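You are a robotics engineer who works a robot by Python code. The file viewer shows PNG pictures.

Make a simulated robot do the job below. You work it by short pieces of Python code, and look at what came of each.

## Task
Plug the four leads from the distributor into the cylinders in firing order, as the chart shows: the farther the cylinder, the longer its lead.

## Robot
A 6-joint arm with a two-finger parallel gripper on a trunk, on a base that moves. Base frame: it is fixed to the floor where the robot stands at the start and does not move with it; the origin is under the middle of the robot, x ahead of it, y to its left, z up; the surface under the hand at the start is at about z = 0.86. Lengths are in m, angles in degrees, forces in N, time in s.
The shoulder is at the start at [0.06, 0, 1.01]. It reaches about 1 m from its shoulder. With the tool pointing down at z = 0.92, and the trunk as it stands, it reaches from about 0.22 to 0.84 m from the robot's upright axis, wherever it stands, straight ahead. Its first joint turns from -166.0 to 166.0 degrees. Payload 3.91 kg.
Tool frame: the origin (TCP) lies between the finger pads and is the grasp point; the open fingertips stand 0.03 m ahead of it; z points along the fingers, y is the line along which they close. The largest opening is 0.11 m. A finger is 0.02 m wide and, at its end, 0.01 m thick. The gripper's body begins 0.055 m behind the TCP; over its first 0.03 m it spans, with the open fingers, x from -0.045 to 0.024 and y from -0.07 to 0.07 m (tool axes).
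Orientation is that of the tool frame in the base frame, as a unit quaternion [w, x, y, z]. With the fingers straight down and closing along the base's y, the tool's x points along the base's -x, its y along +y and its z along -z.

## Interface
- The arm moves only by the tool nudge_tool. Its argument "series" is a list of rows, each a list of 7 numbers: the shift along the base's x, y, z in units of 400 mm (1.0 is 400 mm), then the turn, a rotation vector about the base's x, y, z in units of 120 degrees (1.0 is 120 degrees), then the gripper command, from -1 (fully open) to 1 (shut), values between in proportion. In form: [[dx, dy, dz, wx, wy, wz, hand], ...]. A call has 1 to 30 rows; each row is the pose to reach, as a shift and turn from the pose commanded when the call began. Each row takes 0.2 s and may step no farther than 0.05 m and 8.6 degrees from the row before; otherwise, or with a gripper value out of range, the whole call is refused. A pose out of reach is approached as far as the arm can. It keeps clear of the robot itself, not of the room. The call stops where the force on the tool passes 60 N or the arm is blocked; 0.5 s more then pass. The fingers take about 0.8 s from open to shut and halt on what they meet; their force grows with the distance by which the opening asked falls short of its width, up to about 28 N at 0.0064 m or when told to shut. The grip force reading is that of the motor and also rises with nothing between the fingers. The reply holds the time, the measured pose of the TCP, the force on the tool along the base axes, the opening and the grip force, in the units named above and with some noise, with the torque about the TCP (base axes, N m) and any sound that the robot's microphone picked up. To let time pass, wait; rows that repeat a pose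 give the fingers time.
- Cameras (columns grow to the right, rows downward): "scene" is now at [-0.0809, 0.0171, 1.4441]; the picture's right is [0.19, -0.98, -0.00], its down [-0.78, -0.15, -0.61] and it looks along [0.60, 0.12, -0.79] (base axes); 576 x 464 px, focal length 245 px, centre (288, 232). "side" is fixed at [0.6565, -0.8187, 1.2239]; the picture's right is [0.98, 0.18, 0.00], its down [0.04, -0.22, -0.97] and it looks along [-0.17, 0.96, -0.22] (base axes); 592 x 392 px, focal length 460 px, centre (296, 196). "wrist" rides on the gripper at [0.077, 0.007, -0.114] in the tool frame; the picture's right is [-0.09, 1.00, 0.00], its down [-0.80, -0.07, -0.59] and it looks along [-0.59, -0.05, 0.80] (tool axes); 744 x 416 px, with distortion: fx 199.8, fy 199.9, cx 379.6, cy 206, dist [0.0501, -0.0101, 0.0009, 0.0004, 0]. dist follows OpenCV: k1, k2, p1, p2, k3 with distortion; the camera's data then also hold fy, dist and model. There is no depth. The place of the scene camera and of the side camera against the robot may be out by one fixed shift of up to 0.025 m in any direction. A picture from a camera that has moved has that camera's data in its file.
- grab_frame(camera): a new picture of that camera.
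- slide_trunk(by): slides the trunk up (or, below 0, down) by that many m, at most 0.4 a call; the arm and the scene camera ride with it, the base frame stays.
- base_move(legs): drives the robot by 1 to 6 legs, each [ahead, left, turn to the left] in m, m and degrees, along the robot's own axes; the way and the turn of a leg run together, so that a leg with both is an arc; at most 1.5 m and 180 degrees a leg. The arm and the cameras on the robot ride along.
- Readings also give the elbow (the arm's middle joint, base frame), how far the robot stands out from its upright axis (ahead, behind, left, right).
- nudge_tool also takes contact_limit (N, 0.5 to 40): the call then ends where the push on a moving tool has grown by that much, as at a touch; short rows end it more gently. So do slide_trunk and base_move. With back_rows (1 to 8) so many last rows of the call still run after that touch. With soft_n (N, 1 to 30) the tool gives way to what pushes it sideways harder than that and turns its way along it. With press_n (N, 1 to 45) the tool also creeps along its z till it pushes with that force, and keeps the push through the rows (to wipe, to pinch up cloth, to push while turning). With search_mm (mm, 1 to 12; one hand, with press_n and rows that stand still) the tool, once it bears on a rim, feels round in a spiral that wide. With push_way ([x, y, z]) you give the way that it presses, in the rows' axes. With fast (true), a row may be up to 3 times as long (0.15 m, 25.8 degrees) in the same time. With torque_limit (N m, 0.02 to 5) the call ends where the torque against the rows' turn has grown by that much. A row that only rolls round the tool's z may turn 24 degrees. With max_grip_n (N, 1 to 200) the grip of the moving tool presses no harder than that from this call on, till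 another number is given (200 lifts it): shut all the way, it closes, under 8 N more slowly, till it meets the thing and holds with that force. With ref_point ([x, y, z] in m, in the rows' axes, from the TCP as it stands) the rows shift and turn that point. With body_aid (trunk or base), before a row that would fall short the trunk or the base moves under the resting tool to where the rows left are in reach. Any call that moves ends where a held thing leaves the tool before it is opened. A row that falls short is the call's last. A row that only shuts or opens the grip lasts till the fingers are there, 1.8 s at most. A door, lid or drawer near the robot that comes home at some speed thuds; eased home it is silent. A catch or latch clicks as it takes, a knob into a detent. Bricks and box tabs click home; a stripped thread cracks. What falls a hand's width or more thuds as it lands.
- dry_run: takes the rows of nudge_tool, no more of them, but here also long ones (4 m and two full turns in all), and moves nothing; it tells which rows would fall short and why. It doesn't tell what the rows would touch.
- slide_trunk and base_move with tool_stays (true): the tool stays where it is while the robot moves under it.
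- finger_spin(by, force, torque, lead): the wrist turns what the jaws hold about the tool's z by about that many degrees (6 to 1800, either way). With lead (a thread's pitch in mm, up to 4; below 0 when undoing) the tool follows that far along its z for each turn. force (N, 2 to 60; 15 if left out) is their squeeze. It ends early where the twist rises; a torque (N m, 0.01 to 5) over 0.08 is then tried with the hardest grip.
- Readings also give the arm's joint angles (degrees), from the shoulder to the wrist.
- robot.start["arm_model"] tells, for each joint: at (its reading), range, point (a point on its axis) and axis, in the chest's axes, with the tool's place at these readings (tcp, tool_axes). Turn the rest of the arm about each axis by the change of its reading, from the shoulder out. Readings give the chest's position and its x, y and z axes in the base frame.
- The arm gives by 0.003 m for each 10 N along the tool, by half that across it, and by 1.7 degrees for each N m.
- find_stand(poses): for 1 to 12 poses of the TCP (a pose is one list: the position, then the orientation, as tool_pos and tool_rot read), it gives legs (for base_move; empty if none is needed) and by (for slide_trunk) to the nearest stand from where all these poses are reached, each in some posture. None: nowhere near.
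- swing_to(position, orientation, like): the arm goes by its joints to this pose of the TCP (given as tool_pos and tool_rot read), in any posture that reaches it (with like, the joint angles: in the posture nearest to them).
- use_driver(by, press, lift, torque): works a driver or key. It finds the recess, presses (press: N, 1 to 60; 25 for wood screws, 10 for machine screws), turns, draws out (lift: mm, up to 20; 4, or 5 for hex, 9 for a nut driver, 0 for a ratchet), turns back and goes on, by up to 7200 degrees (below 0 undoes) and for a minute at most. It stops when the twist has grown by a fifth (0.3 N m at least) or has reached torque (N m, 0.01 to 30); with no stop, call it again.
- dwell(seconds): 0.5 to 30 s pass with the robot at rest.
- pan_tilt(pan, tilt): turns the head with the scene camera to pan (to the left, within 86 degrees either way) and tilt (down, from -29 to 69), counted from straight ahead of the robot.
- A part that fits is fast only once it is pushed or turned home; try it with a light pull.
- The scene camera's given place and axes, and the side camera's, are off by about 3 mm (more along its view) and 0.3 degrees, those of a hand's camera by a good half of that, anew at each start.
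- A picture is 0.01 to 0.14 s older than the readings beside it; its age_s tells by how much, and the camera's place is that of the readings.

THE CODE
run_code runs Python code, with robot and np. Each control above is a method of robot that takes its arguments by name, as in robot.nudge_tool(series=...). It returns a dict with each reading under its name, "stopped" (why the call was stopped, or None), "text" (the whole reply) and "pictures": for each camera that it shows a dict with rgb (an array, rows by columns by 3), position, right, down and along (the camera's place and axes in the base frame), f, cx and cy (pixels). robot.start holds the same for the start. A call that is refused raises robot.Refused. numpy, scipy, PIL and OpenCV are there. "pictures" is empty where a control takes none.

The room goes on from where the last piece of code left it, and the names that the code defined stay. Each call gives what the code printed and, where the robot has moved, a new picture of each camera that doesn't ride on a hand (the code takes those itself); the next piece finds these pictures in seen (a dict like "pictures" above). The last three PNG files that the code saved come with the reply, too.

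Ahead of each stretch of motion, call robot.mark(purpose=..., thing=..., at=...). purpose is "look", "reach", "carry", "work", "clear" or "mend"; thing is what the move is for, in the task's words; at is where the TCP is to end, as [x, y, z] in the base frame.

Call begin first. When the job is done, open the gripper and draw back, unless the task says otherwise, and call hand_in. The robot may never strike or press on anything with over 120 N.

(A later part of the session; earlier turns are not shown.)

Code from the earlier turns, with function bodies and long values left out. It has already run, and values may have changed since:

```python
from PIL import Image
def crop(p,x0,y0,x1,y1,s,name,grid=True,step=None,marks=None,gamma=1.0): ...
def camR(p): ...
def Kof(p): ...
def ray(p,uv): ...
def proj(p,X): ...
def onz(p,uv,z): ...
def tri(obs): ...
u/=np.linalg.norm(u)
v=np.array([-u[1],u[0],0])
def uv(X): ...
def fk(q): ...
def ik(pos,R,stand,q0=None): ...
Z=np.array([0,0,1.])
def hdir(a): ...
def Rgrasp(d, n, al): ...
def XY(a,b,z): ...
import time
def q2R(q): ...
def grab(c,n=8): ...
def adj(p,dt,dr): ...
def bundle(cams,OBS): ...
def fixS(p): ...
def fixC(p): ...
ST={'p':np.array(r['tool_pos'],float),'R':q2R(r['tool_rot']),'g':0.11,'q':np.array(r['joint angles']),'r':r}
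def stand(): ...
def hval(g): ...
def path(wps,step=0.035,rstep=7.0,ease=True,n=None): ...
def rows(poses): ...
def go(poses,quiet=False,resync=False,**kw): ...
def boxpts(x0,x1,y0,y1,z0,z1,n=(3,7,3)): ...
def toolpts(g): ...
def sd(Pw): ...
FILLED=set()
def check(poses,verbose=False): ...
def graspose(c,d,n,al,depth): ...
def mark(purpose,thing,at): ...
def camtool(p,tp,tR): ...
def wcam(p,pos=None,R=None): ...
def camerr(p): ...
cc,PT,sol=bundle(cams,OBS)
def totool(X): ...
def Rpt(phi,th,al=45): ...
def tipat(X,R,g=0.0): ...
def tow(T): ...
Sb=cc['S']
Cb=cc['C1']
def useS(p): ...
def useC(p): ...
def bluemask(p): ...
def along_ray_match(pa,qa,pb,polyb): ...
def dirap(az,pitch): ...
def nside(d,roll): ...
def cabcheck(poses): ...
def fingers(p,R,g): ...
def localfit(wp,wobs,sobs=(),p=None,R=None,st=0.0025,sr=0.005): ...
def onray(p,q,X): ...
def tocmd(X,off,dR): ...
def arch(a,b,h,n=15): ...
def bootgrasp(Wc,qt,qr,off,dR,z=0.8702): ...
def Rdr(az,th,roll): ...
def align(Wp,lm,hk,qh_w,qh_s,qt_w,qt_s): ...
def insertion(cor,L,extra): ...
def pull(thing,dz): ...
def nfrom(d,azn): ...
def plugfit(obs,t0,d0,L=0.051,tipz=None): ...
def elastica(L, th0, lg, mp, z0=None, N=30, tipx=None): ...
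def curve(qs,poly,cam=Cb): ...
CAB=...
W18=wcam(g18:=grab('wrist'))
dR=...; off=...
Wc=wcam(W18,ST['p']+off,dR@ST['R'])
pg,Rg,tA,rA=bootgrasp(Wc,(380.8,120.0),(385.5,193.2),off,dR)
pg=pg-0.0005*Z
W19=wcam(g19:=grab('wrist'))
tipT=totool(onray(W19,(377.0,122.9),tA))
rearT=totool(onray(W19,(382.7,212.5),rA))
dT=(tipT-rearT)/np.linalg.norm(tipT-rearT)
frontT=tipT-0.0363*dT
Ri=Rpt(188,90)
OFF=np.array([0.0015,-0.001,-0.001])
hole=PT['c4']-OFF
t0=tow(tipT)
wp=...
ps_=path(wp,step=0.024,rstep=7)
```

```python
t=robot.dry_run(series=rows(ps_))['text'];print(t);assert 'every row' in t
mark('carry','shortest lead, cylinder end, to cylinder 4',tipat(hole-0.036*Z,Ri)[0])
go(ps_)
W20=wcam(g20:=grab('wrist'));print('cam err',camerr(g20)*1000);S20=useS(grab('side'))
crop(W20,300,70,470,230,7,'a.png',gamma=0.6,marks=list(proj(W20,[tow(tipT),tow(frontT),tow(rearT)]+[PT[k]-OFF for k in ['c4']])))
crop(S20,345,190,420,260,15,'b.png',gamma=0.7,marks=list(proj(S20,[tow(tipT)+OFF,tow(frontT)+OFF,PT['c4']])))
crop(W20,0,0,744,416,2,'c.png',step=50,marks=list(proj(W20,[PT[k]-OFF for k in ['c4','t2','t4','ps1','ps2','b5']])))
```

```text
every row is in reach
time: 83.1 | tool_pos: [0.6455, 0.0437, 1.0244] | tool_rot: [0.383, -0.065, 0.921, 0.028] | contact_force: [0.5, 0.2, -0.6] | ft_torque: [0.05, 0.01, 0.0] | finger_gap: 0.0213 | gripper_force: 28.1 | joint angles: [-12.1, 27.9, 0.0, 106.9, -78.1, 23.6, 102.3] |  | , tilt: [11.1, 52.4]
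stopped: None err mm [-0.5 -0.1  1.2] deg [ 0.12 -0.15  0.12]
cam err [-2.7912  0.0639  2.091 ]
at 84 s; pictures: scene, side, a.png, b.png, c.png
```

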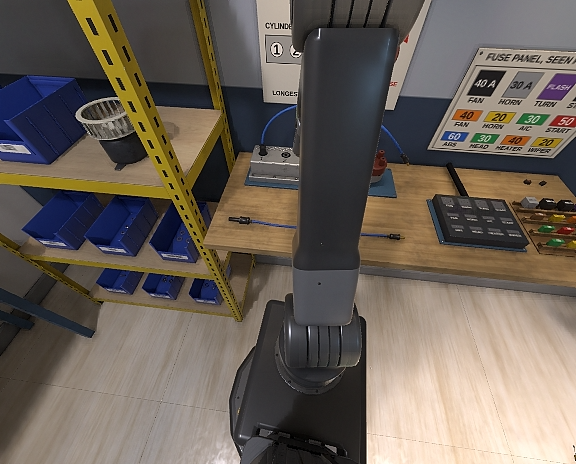

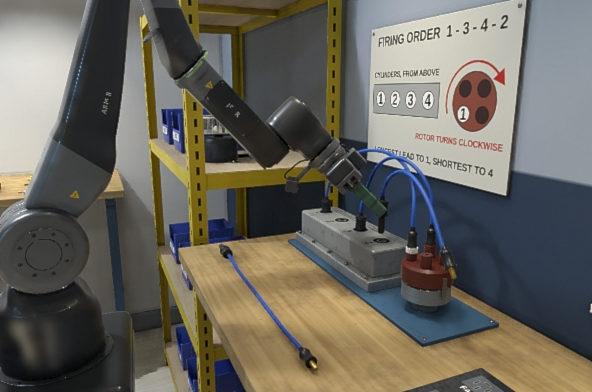

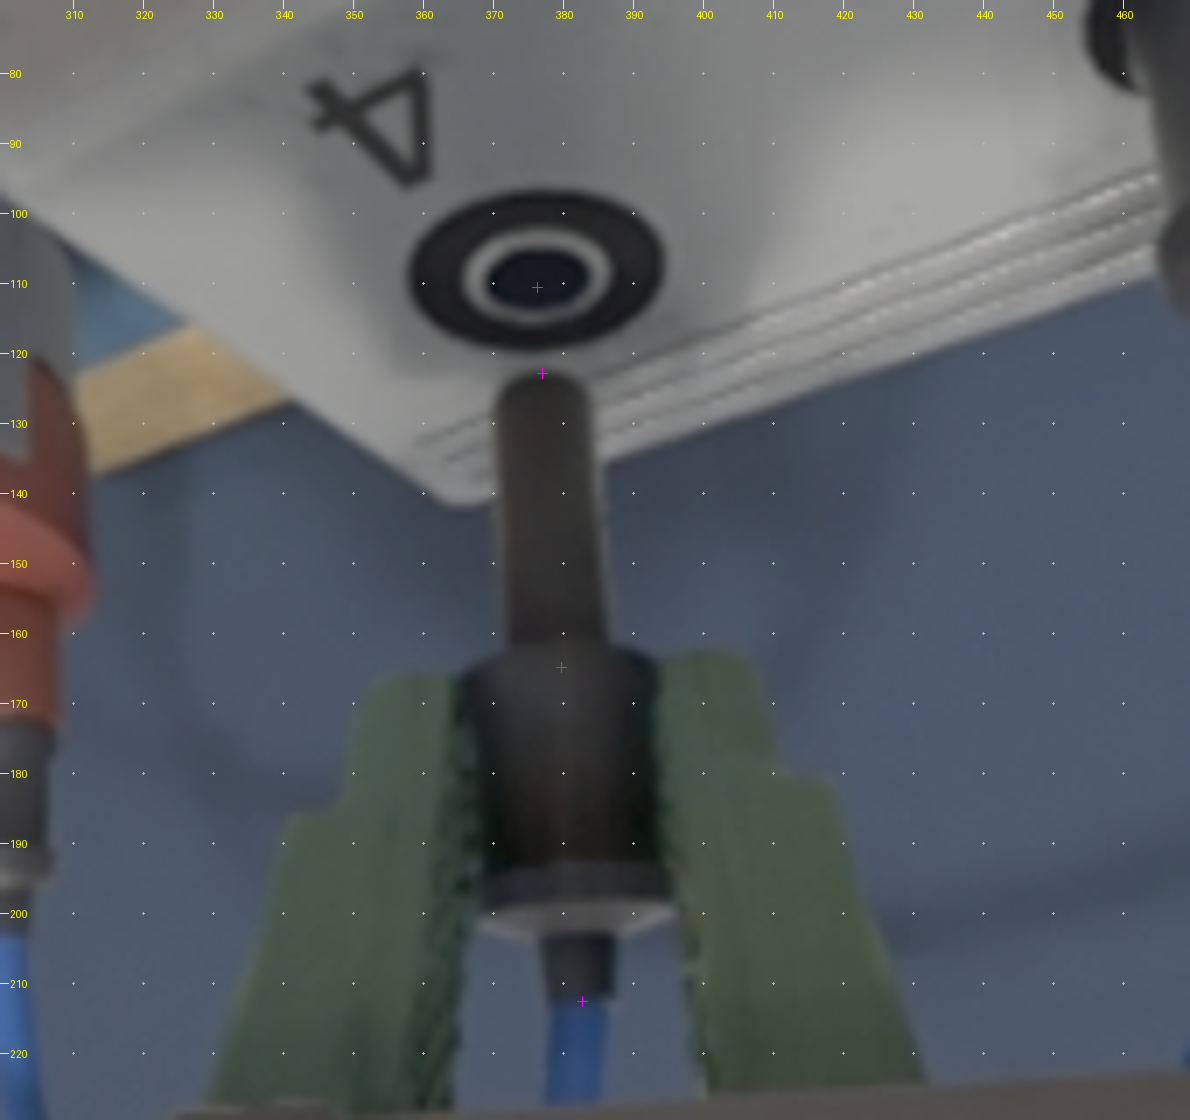

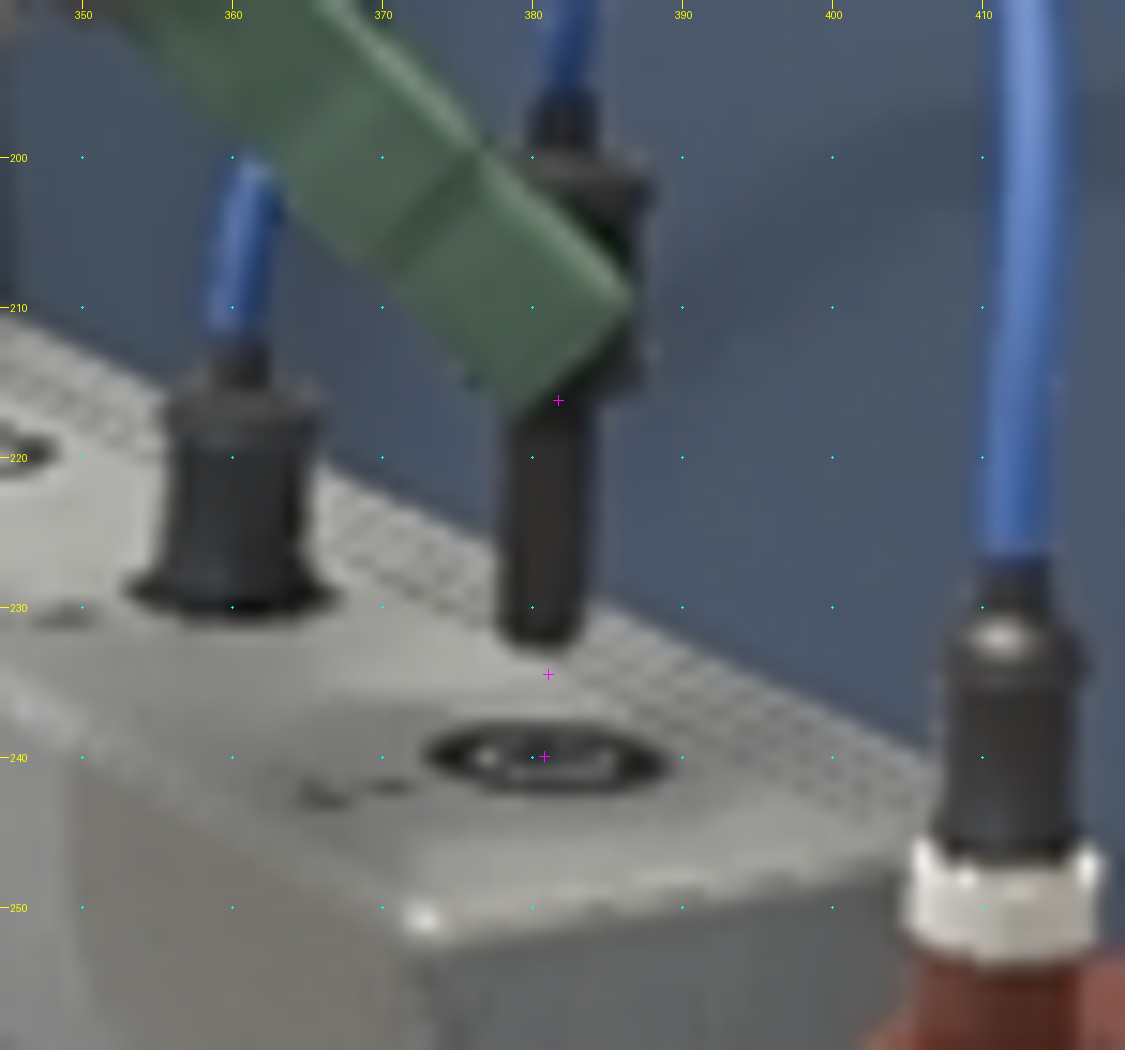

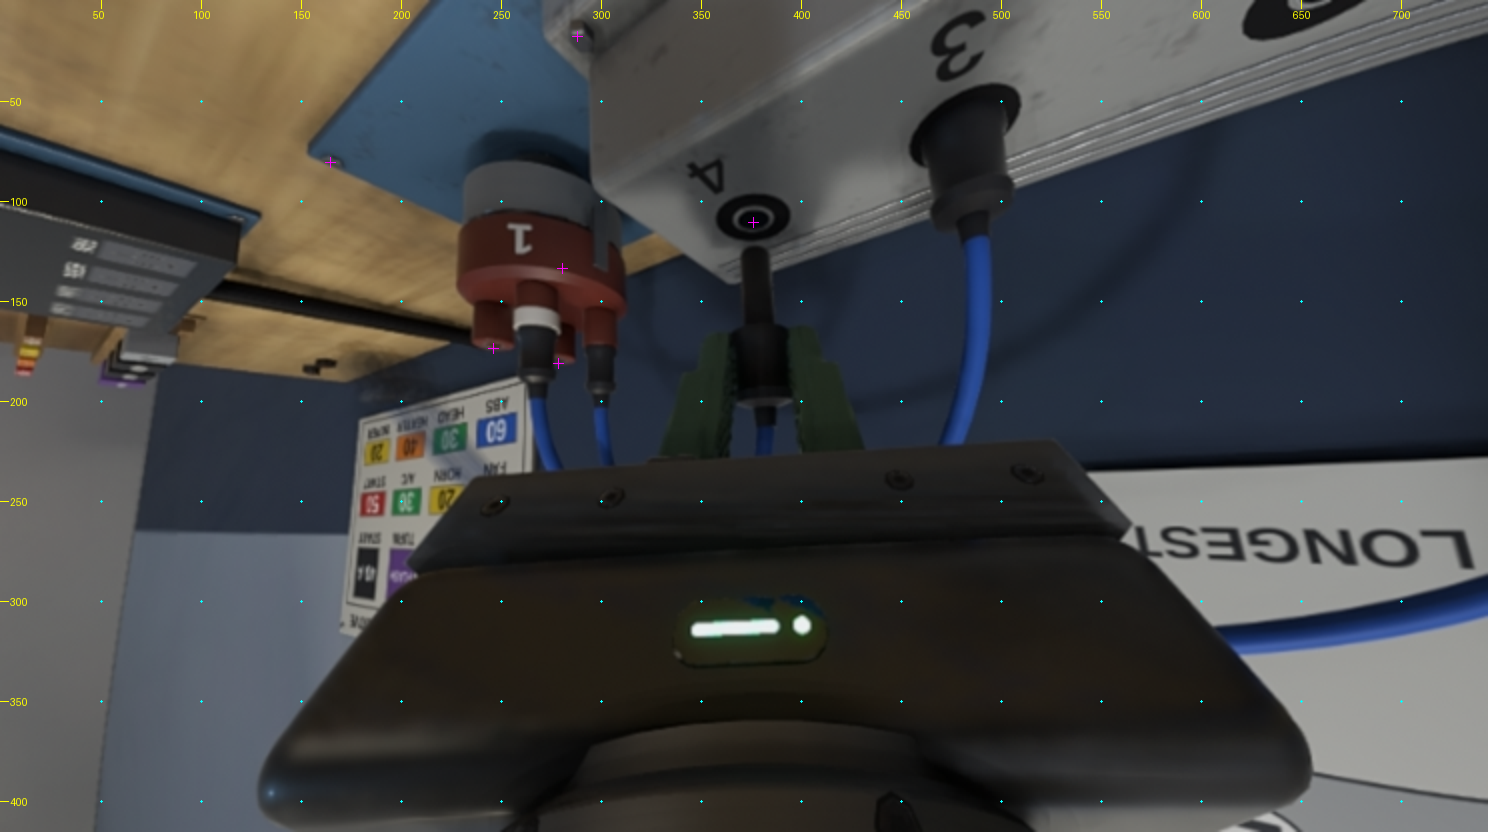

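```python
ims=[]
for i in range(6):
    rr=robot.grab_frame(camera='side');ims.append(rr['pictures']['side']['rgb'][140:350,310:500]);print(rr['text'],rr.get('taken'));time.sleep(0.3)
Image.fromarray(np.vstack([np.hstack(ims[:3]),np.hstack(ims[3:])])).resize((190*3*2,210*2*2),Image.BICUBIC).save('a.png')
g=grab('wrist',1);crop(g,0,0,744,416,2,'c.png',step=50)
```

```text
taken 
taken 
taken 
taken 
taken 
taken
at 85 s; pictures: a.png, c.png
```

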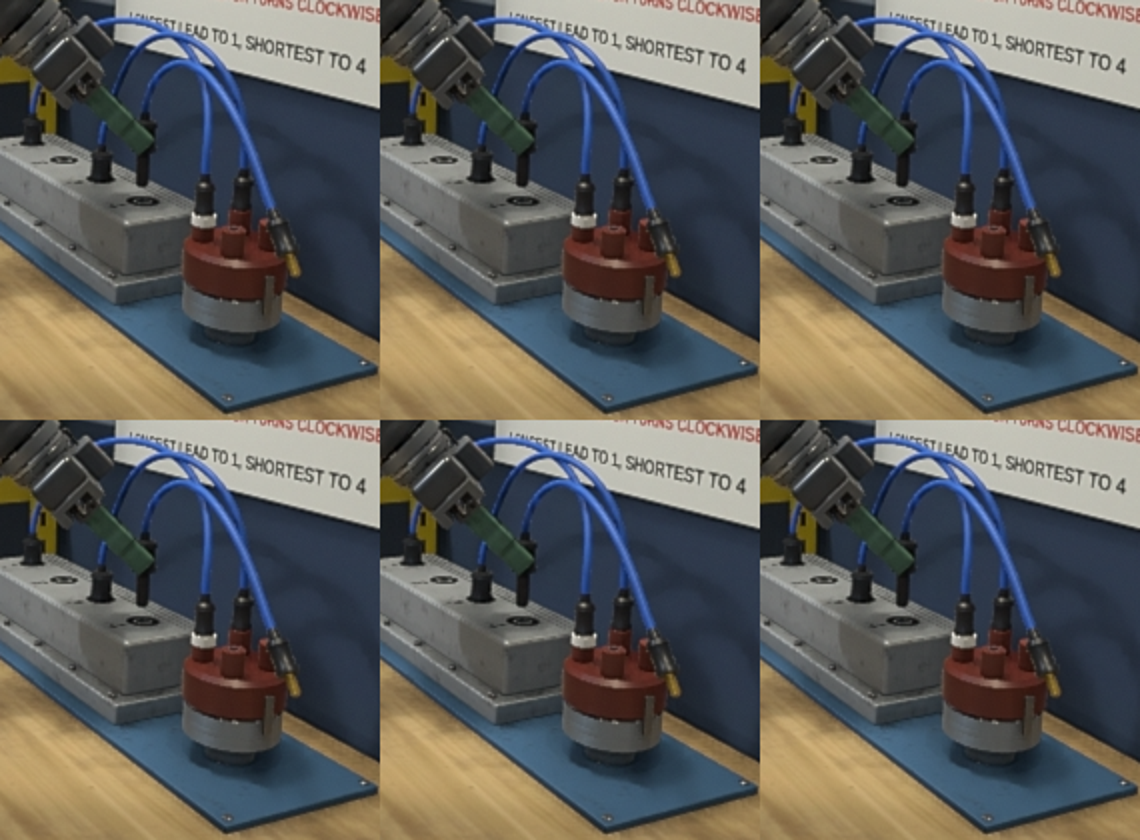

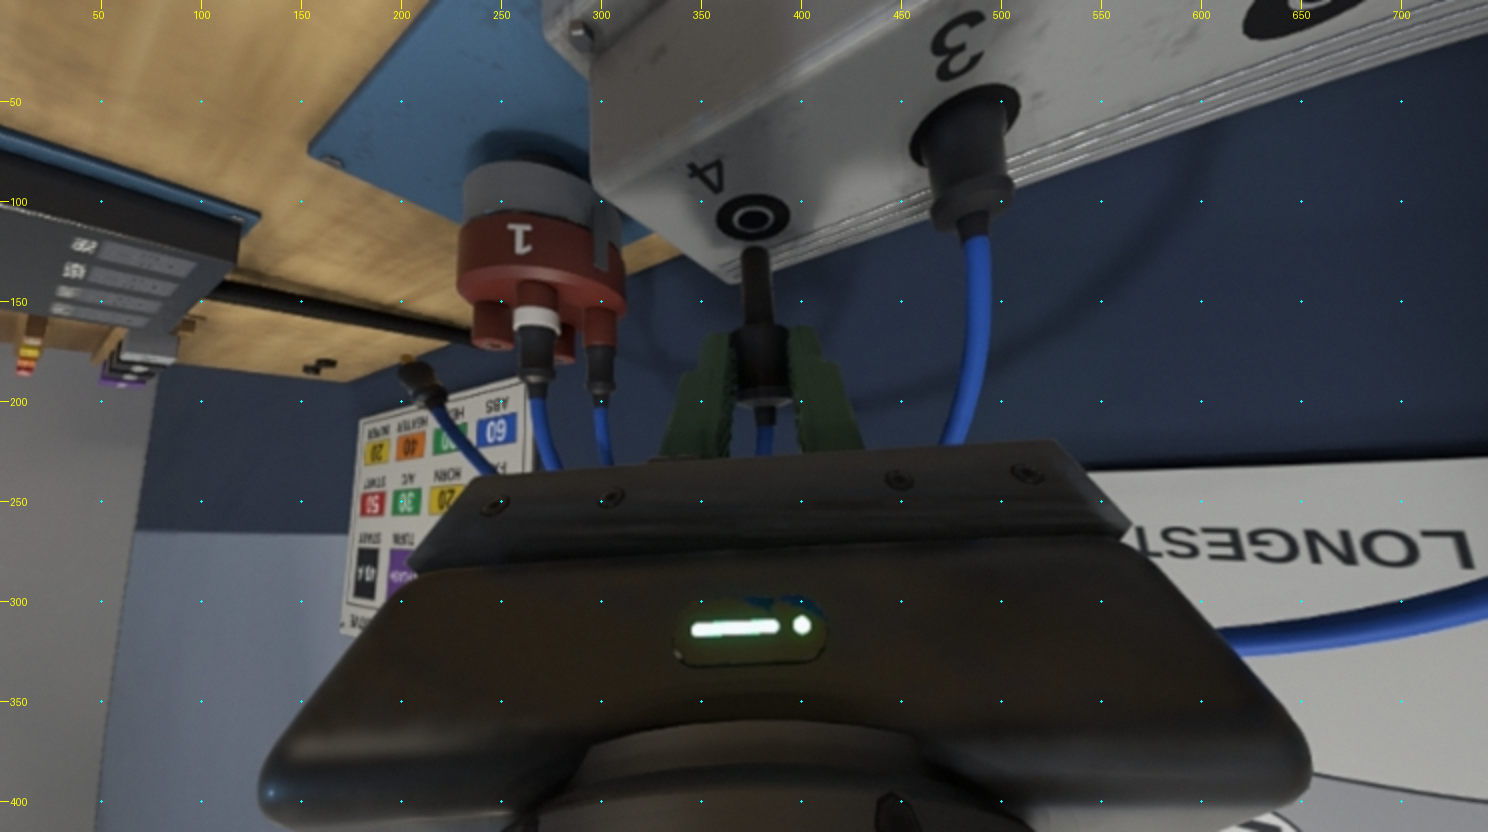

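```python
c1_,c2_=align(W20,[(PT['c4'],(376.3,109.1),0.4),(PT['ps1'],(166,81.3),1.2),(PT['b5'],(290.5,16.5),1.5),(PT['t2'],(246.5,171.5),0.8)],'c4',(376.3,109.1),(380.9,240.0),(377.1,122.9),(380.5,232.9))
cor=0.75*c1_+0.25*c2_;print(cor*1000)
assert np.linalg.norm(cor[:2])<0.004 and -0.016<cor[2]<-0.009
ps_,seat=insertion(cor,0.0363,0.008)
mark('work','shortest lead into cylinder 4',seat)
r=go(ps_,contact_limit=26)
print('vs seat',(np.array(r['tool_pos'])-seat)*1000)
W21=wcam(grab('wrist'))
crop(W21,310,120,450,230,8,'a.png',gamma=0.6)
```

```text
off mm [ 0.4252 -1.2386  1.1684] deg [-0.0141  0.0853  0.0583] res [-0.1 -0.   0.1 -1.1 -0.7  0.2  0.6  0.8]
tri [  1.5528   0.1305 -13.845 ] [array([-0.1,  0.2]), array([0.1, 0.5])] [array([-0.,  0.]), array([0., 0.])] model [  1.1784   0.2354 -13.1387]
[  1.4592   0.1567 -13.6684]
time: 88.2 | tool_pos: [0.6461, 0.0453, 0.9728] | tool_rot: [0.387, -0.064, 0.919, 0.029] | contact_force: [-1.0, 0.2, 20.1] | ft_torque: [0.12, -0.24, -0.02] | finger_gap: 0.0213 | gripper_force: 28.1 | joint angles: [-8.3, 33.6, 0.0, 109.5, -102.6, 21.1, 125.3] |  | , tilt: [11.1, 52.4] | heard: snap
stopped: None err mm [-1.4  1.3  7.6] deg [ 0.31 -0.65  0.06]
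vs seat [-1.3551  1.3053 -0.3902]
at 89 s; pictures: scene, side, a.png
```

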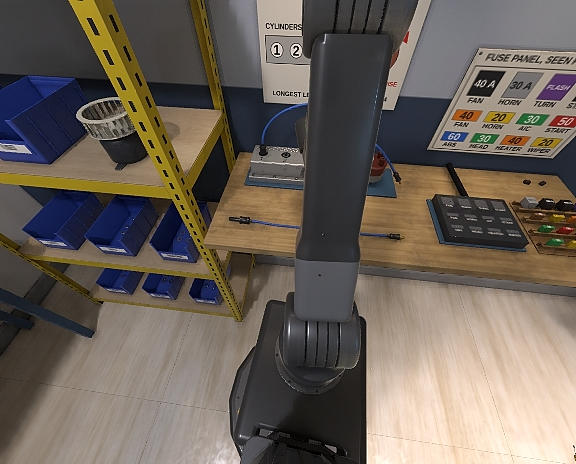

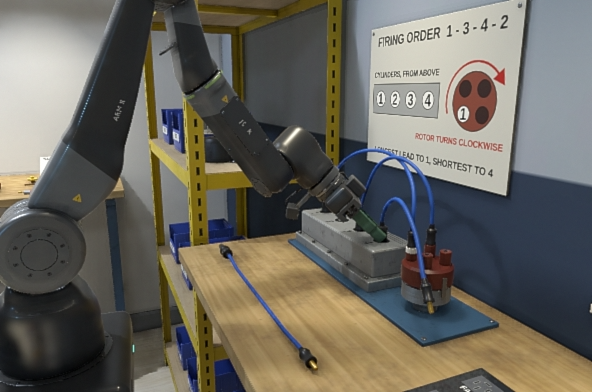

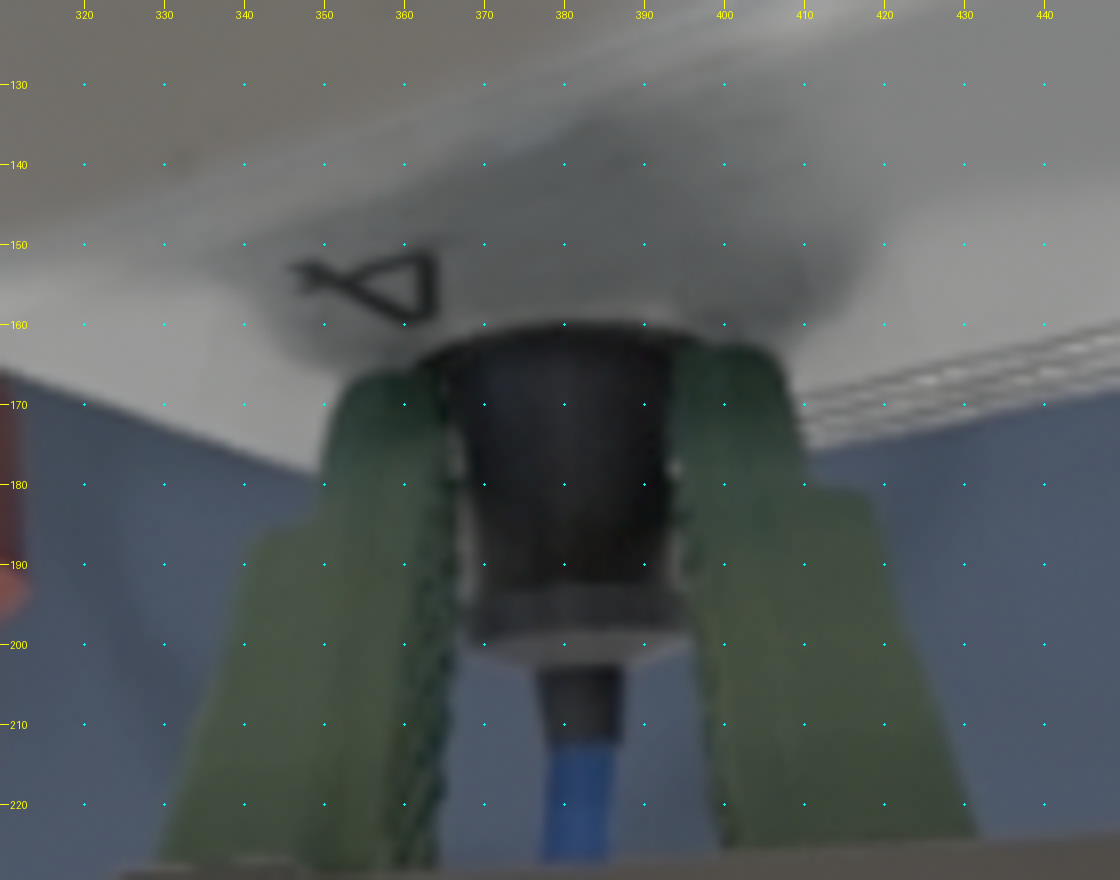

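```python
r=pull('shortest lead in cylinder 4',0.009)
FILLED.add('c4')
time.sleep(2.5)
W21=wcam(grab('wrist'));S21=useS(grab('side'));C21=useC(grab('scene'))
crop(W21,130,80,330,240,7,'a.png',gamma=0.7,marks=list(proj(W21,[PT[k]-OFF for k in ['t2','t4','ps1','b5']])))
crop(S21,370,180,470,335,8,'b.png',gamma=0.7)
crop(C21,360,130,420,210,12,'c.png',gamma=0.7)
```

```text
time: 89.5 | tool_pos: [0.6452, 0.0458, 0.9732] | tool_rot: [0.38, -0.066, 0.922, 0.029] | contact_force: [-2.3, 1.8, -4.3] | mean force: [-2.38, 1.77, -2.29] | ft_torque: [0.1, 0.03, -0.01] | finger_gap: 0.0213 | gripper_force: 28.0 | joint angles: [-8.6, 33.2, 0.0, 109.3, -98.9, 20.8, 122.0] |  | , tilt: [11.1, 52.4]
stopped: None err mm [-2.3  1.8 -1. ] deg [0.16 0.21 0.27]
at 90 s; pictures: scene, side, a.png, b.png, c.png
```

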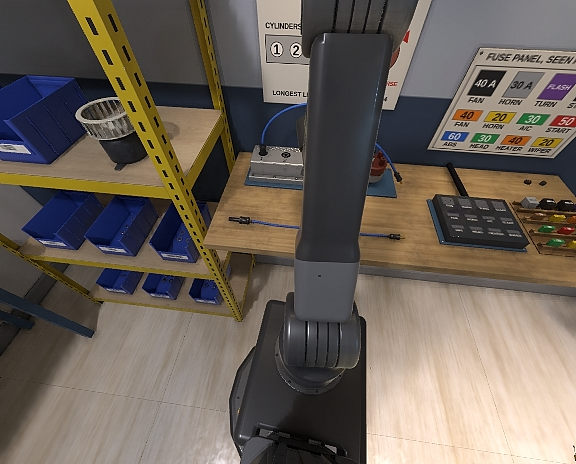

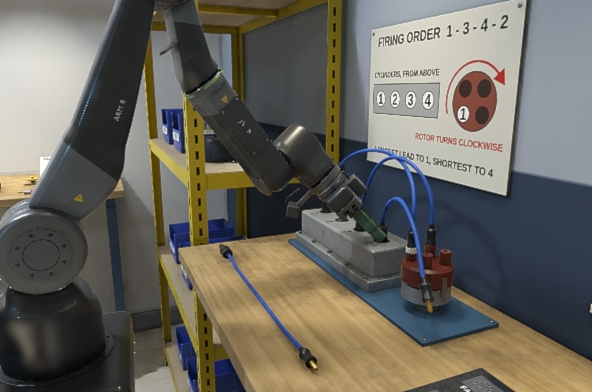

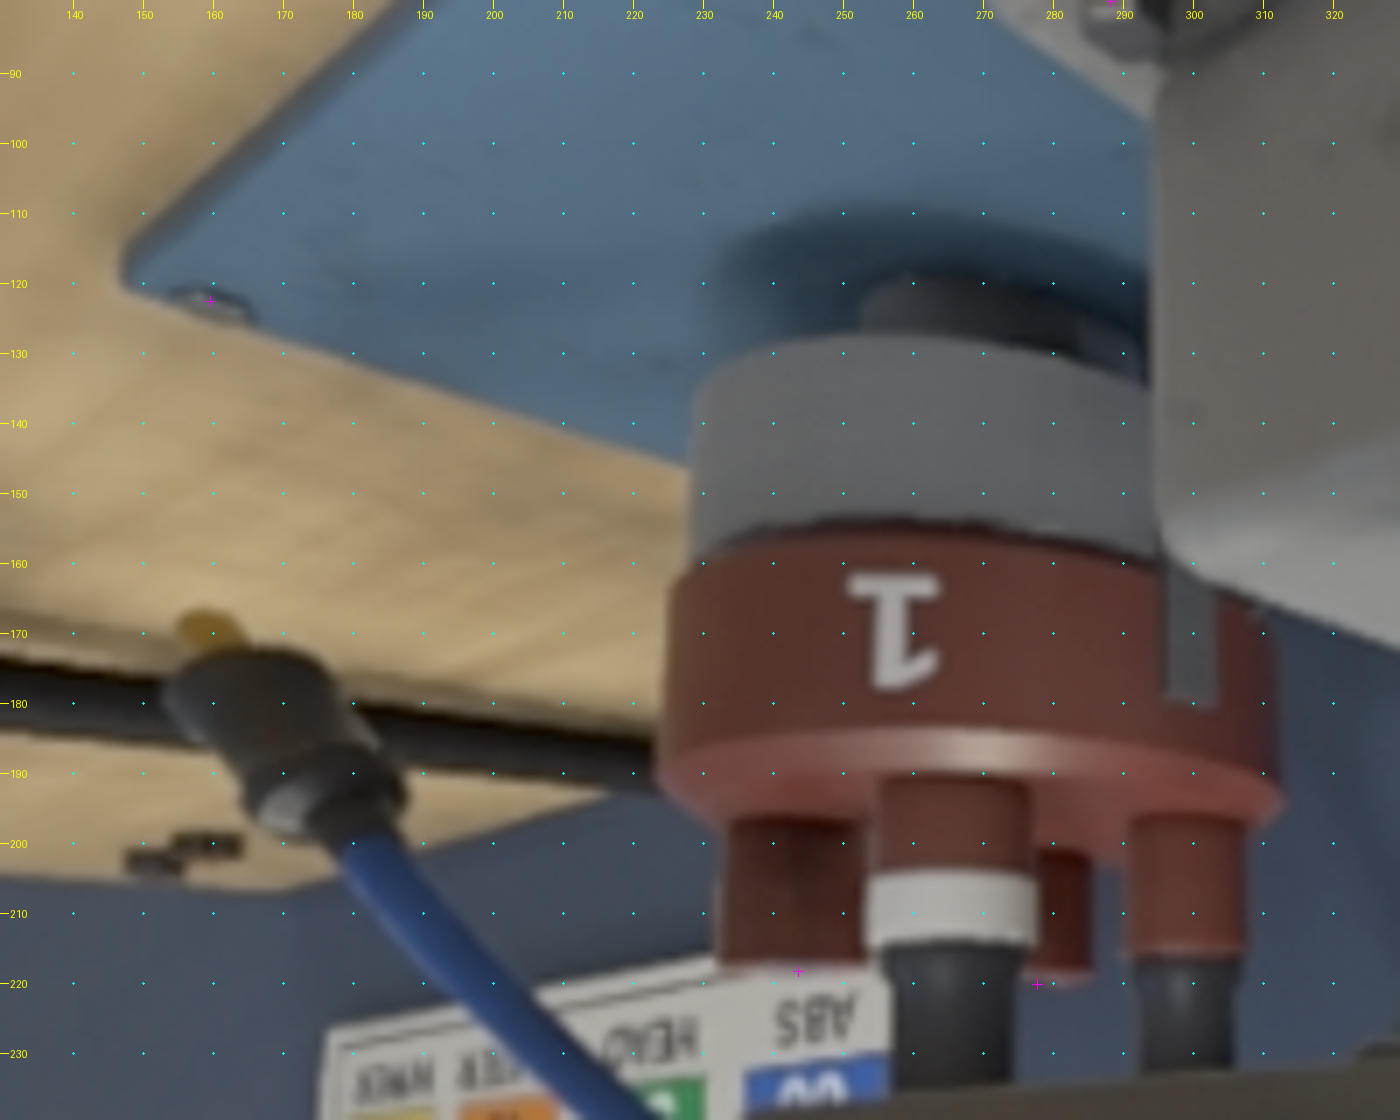

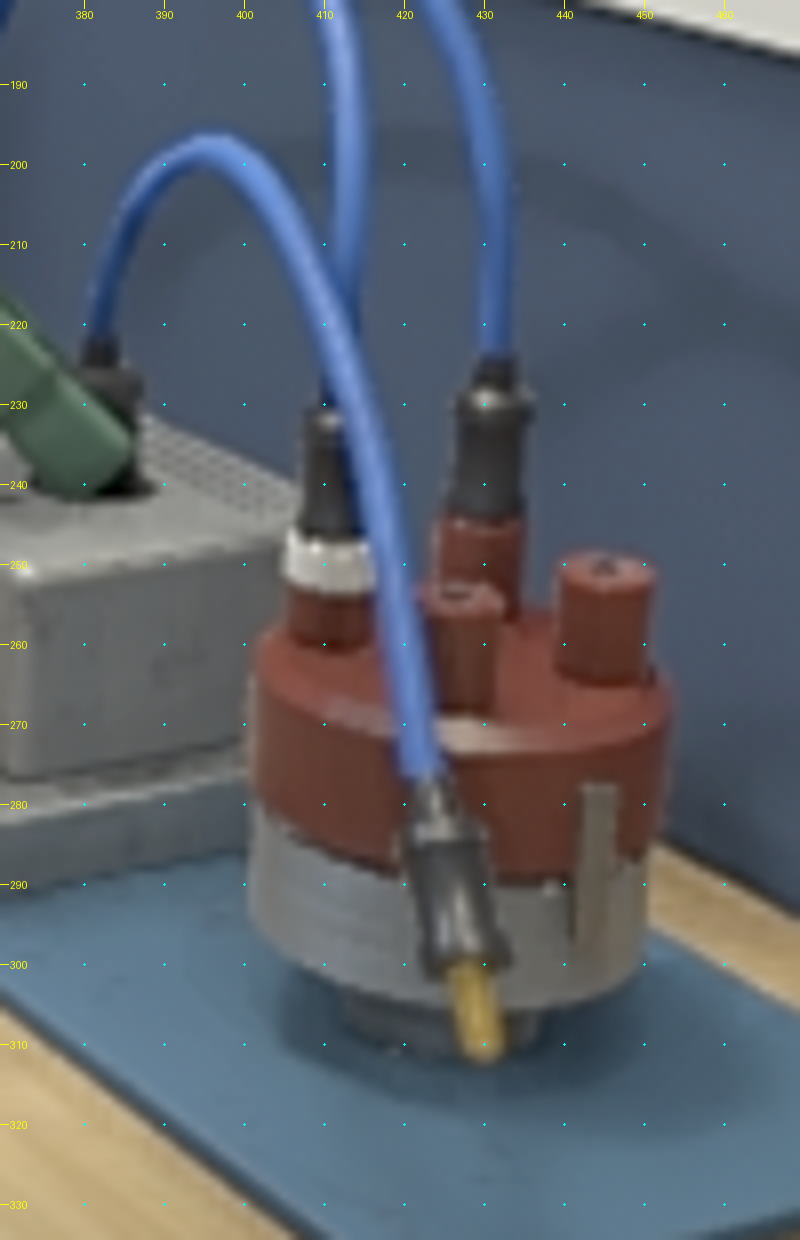

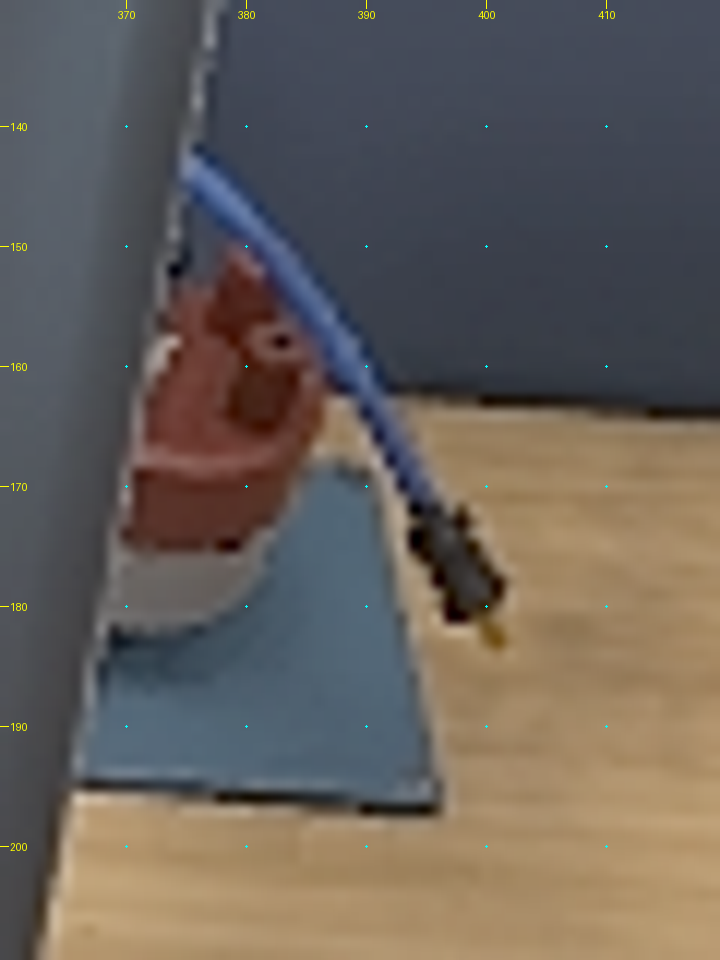

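```python
off,dR=localfit(W21,[(PT['ps1'],(160,123.5),1.0),(PT['t2'],(243.3,218.2),0.7),(PT['t3'],(298.7,216.7),0.7),(PT['t1'],(265.4,214.5),0.8)],st=0.003)
Wprev=wcam(W21,ST['p']+off,dR@ST['R'])
obsA=[(Wprev,0,(158.3,168.3),1.2),(Wprev,1,(182,200.5),1.0),(Sb,0,(430,311.8),0.4),(Sb,1,(422.6,276.5),0.4),(Cb,0,(401.3,183.5),0.7),(Cb,1,(394.7,171.3),0.7)]
tipP,dP=plugfit(obsA,XY(0.55,0.5,0.92),dirap(-75,50))
polyS=np.array([(422.6,276),(420,258),(417,241),(413,224),(407,208),(401,200),(396,198)],float)
cab=[tipP-0.051*dP]+curve([(390,162),(383,151.5),(376,144)],polyS)
CAB['A']=np.array(cab+[XY(0.40,0.563,1.048),XY(0.36,0.574,1.04),XY(0.337,0.58,1.015),PT['c4']+0.04*Z])
cP=tipP-0.033*dP
q_save=ST['q'].copy();ST['q']=np.array([15,36,0,92,23,44,-81.])
for azn in [-75,-100,-120]:
    pg,Rg=graspose(cP,dP,nfrom(dP,azn),45,0.009);print(azn,uv(Rg[:,2]));check([(pg,Rg,0.032)])
for az in [-60,-75,-125,-135,-146]:
    R=Rpt(az,90);ps=[(PT['t4']+dz*Z-R@np.array([0.0195,0,0.0469]),R,g) for dz,g in [(0.01,0.016),(-0.016,0.024)]];print('ins',az);check(ps)
    A_=CAB.pop('A');cabcheck(ps);CAB['A']=A_
ST['q']=q_save
```

```text
off mm [-0.75    0.5678 -0.8011] deg [-0.0088  0.0022  0.0053] res [ 0.   0.  -0.2  0.2  0.4 -0.1 -0.2 -0.2]
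tip [0.5559 0.5171 0.9133] az,pitch [-72.9762  49.1805] sd [0.0005 0.0008 0.0006 1.2364 1.309 ] res [ 0.3 -0.2 -0.5  0.7 -0.3 -1.3  0.3  1.8 -0.4 -0.4 -0.3 -0.6]
(390, 162) [0.5033 0.5353 0.9767]
(383, 151.5) [0.4755 0.5466 1.0036]
(376, 144) [0.4507 0.5555 1.0213]
-75 [-0.0599  0.0522 -0.9968]
1 rows; q end [ 16.  42.  72.   5.  64. -93.] min|J5| 64.0 max step [ 1.  6. 20. 18. 20. 12.]
[(('finger', 'dist'), 35, 0)]
-100 [ 0.1303  0.3735 -0.9184]
1 rows; q end [ 14.  34.  91.  -1.  32. -65.] min|J5| 32.0 max step [ 1.  2.  1. 24. 12. 16.]
[]
-120 [ 0.3122  0.5101 -0.8015]
1 rows; q end [ 16.  33. 109. -76.   7.  21.] min|J5| 7.0 max step [  1.   3.  17.  99.  37. 102.]
[(('finger', 'dist'), 33, 0), (('finger', 't2'), 39, 0)]
ins -60
2 rows; q end [  23.   57.   41.   41.  100. -112.] min|J5| 100.0 max step [ 8. 19. 52. 19. 59. 29.]
[(('finger', 't4'), 3, 1), (('finger', 't2'), 6, 1), (('body', 'wall'), 20, 0), (('finger', 't3'), 20, 0), (('finger', 't1'), 22, 1), (('finger', 'dist'), 23, 1), (('wrist', 'wall'), 30, 1), (('fore', 'wall'), 35, 1)]
D {'finger': [32, 34], 'body': [85, 71], 'cam': [177, 174]}
C {'finger': [27, 33], 'body': [83, 72], 'cam': [178, 176]}
ins -75
2 rows; q end [  24.   51.   51.   44.   88. -105.] min|J5| 88.0 max step [ 9. 14. 42. 21. 46. 22.]
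[(('finger', 't4'), 3, 1), (('finger', 't2'), 6, 1), (('finger', 't3'), 17, 1), (('finger', 't1'), 20, 1), (('finger', 'dist'), 23, 1), (('body', 'wall'), 38, 0)]
D {'finger': [31, 32], 'body': [76, 62], 'cam': [166, 163]}
C {'finger': [25, 30], 'body': [80, 70], 'cam': [176, 174]}
ins -125
2 rows; q end [ 20.  36.  78.  49.  42. -76.] min|J5| 42.0 max step [ 5.  2. 15. 23.  2.  8.]
[(('finger', 't4'), 3, 1), (('finger', 't3'), 4, 1), (('finger', 't1'), 11, 1), (('finger', 't2'), 15, 1), (('finger', 'dist'), 23, 1)]
D {'finger': [23, 19], 'body': [32, 23], 'cam': [120, 118]}
C {'finger': [16, 19], 'body': [52, 44], 'cam': [152, 151]}
ins -135
2 rows; q end [ 17.  34.  82.  46.  32. -66.] min|J5| 32.0 max step [ 2.  4. 11. 19. 10. 20.]
[(('finger', 't4'), 3, 1), (('finger', 't3'), 5, 1), (('finger', 't1'), 7, 1), (('finger', 't2'), 17, 1), (('finger', 'dist'), 23, 1), (('body', 't1'), 36, 1)]
D {'finger': [19, 15], 'body': [22, 13], 'cam': [111, 109]}
C {'finger': [17, 15], 'body': [45, 37], 'cam': [145, 144]}
ins -146
2 rows; q end [ 13.  33.  86.  36.  21. -47.] min|J5| 21.0 max step [ 2.  6.  6.  8. 21. 40.]
[(('finger', 't1'), 1, 1), (('finger', 't3'), 3, 1), (('finger', 't4'), 3, 1), (('finger', 't2'), 19, 1), (('finger', 'dist'), 23, 1), (('body', 't1'), 30, 1)]
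D {'finger': [14, 9], 'body': [10, 4], 'cam': [101, 99]}
C {'finger': [15, 10], 'body': [34, 29], 'cam': [137, 137]}
at 90 s; pictures: none, as the robot has not moved
```

```python
OFF=np.array([-0.001,-0.001,-0.0005])
pg,Rg=graspose(cP,dP,nfrom(dP,-84),45,0.009);pg=pg-OFF
pre=pg-0.045*Rg[:,2]
p1=ST['p']
ps_=path([(p1-0.04*Ri[:,2],Rpt(188,88),0.04),(XY(0.37,0.475,1.035),Rpt(205,64),0.04),(XY(0.485,0.455,1.035),Rpt(250,52),0.034),(pre,Rg,0.034)],step=0.03,rstep=7)
ps_=[(p,R,0.04 if i<5 else 0.034) for i,(p,R,g) in enumerate(ps_)]
check(ps_,True);cabcheck(ps_)
```

```text
0 [0.3174 0.558  0.9813] [-10.  32. 110. -95.  21. 119.] 0.04
1 [0.3104 0.5447 0.9967] [-12.  29. 110. -86.  23. 111.] 0.04
2 [0.3139 0.5224 1.0129] [-14.  25. 111. -65.  23.  91.] 0.04
3 [0.326  0.5058 1.0224] [-14.  22. 108. -40.  26.  64.] 0.04
4 [0.3397 0.4931 1.0287] [-12.  20. 104. -22.  32.  41.] 0.04
5 [0.3546 0.4825 1.0331] [ -8.  20. 100. -11.  39.  25.] 0.034
6 [0.3718 0.4744 1.035 ] [-5. 20. 97. -4. 45. 11.] 0.034
7 [0.3897 0.4691 1.035 ] [-1. 20. 95.  0. 49. -1.] 0.034
8 [0.4067 0.4649 1.035 ] [  2.  21.  93.   3.  53. -11.] 0.034
9 [0.423  0.4615 1.035 ] [  5.  22.  91.   4.  57. -21.] 0.034
10 [0.4389 0.4588 1.035 ] [  7.  23.  89.   5.  60. -30.] 0.034
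11 [0.4546 0.4568 1.035 ] [  9.  25.  87.   6.  62. -39.] 0.034
12 [0.4701 0.4555 1.035 ] [ 11.  26.  85.   6.  64. -48.] 0.034
13 [0.4859 0.455  1.035 ] [ 13.  27.  84.   6.  66. -56.] 0.034
14 [0.5008 0.4608 1.0318] [ 15.  28.  82.   6.  66. -64.] 0.034
15 [0.5142 0.4739 1.0248] [ 15.  30.  81.   5.  64. -71.] 0.034
16 [0.5262 0.4906 1.0159] [ 16.  32.  79.   5.  61. -78.] 0.034
17 [0.5347 0.504  1.009 ] [ 16.  34.  78.   4.  59. -82.] 0.034
18 [0.5385 0.5103 1.0059] [ 16.  35.  77.   4.  58. -85.] 0.034
19 rows; q end [ 16.  35.  77.   4.  58. -85.] min|J5| 21.0 max step [ 4.  4.  4. 25.  7. 28.]
[(('finger', 'c4'), 6, 0), (('finger', 'block'), 8, 0), (('finger', 'c3'), 22, 0), (('body', 'c3'), 36, 0)]
D {'finger': [92, 92, 95, 91, 88, 86, 82, 79, 77, 77, 79, 82, 87, 92, 94, 92, 91, 90, 91], 'body': [61, 59, 65, 70, 73, 75, 74, 73, 71, 71, 73, 77, 81, 87, 88, 83, 76, 72, 70], 'cam': [167, 169, 180, 190, 194, 196, 195, 193, 191, 192, 194, 197, 202, 207, 208, 202, 196, 192, 191]}
C {'finger': [30, 29, 45, 64, 81, 97, 107, 115, 115, 116, 117, 120, 123, 126, 125, 119, 113, 109, 108], 'body': [18, 25, 44, 55, 63, 70, 76, 83, 90, 97, 100, 103, 106, 110, 110, 103, 95, 90, 87], 'cam': [118, 133, 155, 170, 180, 189, 195, 202, 208, 214, 220, 224, 227, 232, 232, 226, 218, 212, 210]}
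A {'finger': [18, 19, 33, 44, 55, 68, 74, 73, 71, 67, 64, 61, 59, 57, 50, 38, 29, 24, 25], 'body': [38, 57, 76, 83, 84, 84, 82, 80, 81, 83, 86, 88, 91, 94, 92, 85, 76, 69, 66], 'cam': [145, 160, 179, 188, 193, 195, 195, 195, 196, 198, 199, 199, 199, 201, 198, 190, 180, 173, 170]}
at 90 s; pictures: none, as the robot has not moved
```

```python
mark('clear','shortest lead, cylinder end',ST['p'])
go([(ST['p'],Ri,0.04)],quiet=True)
mark('reach','shortest lead, distributor end',pg)
go(ps_)
time.sleep(2.5)
W22=wcam(g22:=grab('wrist'));print('cam err',camerr(g22)*1000);S22=useS(grab('side'))
crop(W22,0,0,744,416,2,'a.png',step=50,marks=list(proj(W22,[PT[k]-OFF for k in ['t2','t4','ps1','ps2','b5']])))
crop(W22,335,120,435,235,10,'b.png',gamma=0.6,marks=list(proj(W22,[tipP-OFF,cP-OFF,tipP-0.051*dP-OFF])))
crop(S22,385,240,465,325,12,'c.png',gamma=0.7,marks=list(proj(Sb,fingers(ST['p']+OFF,ST['R'],0.0364))))
```

```text
stopped: None err mm [-0.9  1.2 -0.7] deg [0.16 0.21 0.27]
time: 95.6 | tool_pos: [0.7218, -0.1655, 1.0068] | tool_rot: [-0.089, 0.741, -0.665, 0.022] | contact_force: [0.1, 0.2, 0.3] | ft_torque: [0.02, -0.02, 0.02] | finger_gap: 0.034 | gripper_force: 0.1 | joint angles: [15.7, 34.1, 0.0, 77.7, 4.3, 58.4, -84.4] |  | , tilt: [11.1, 52.4]
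stopped: None err mm [-1.2  0.8  0.9] deg [-0.11  0.09 -0.23]
cam err [-1.389   0.9784  1.5743]
at 96 s; pictures: scene, side, a.png, b.png, c.png
```

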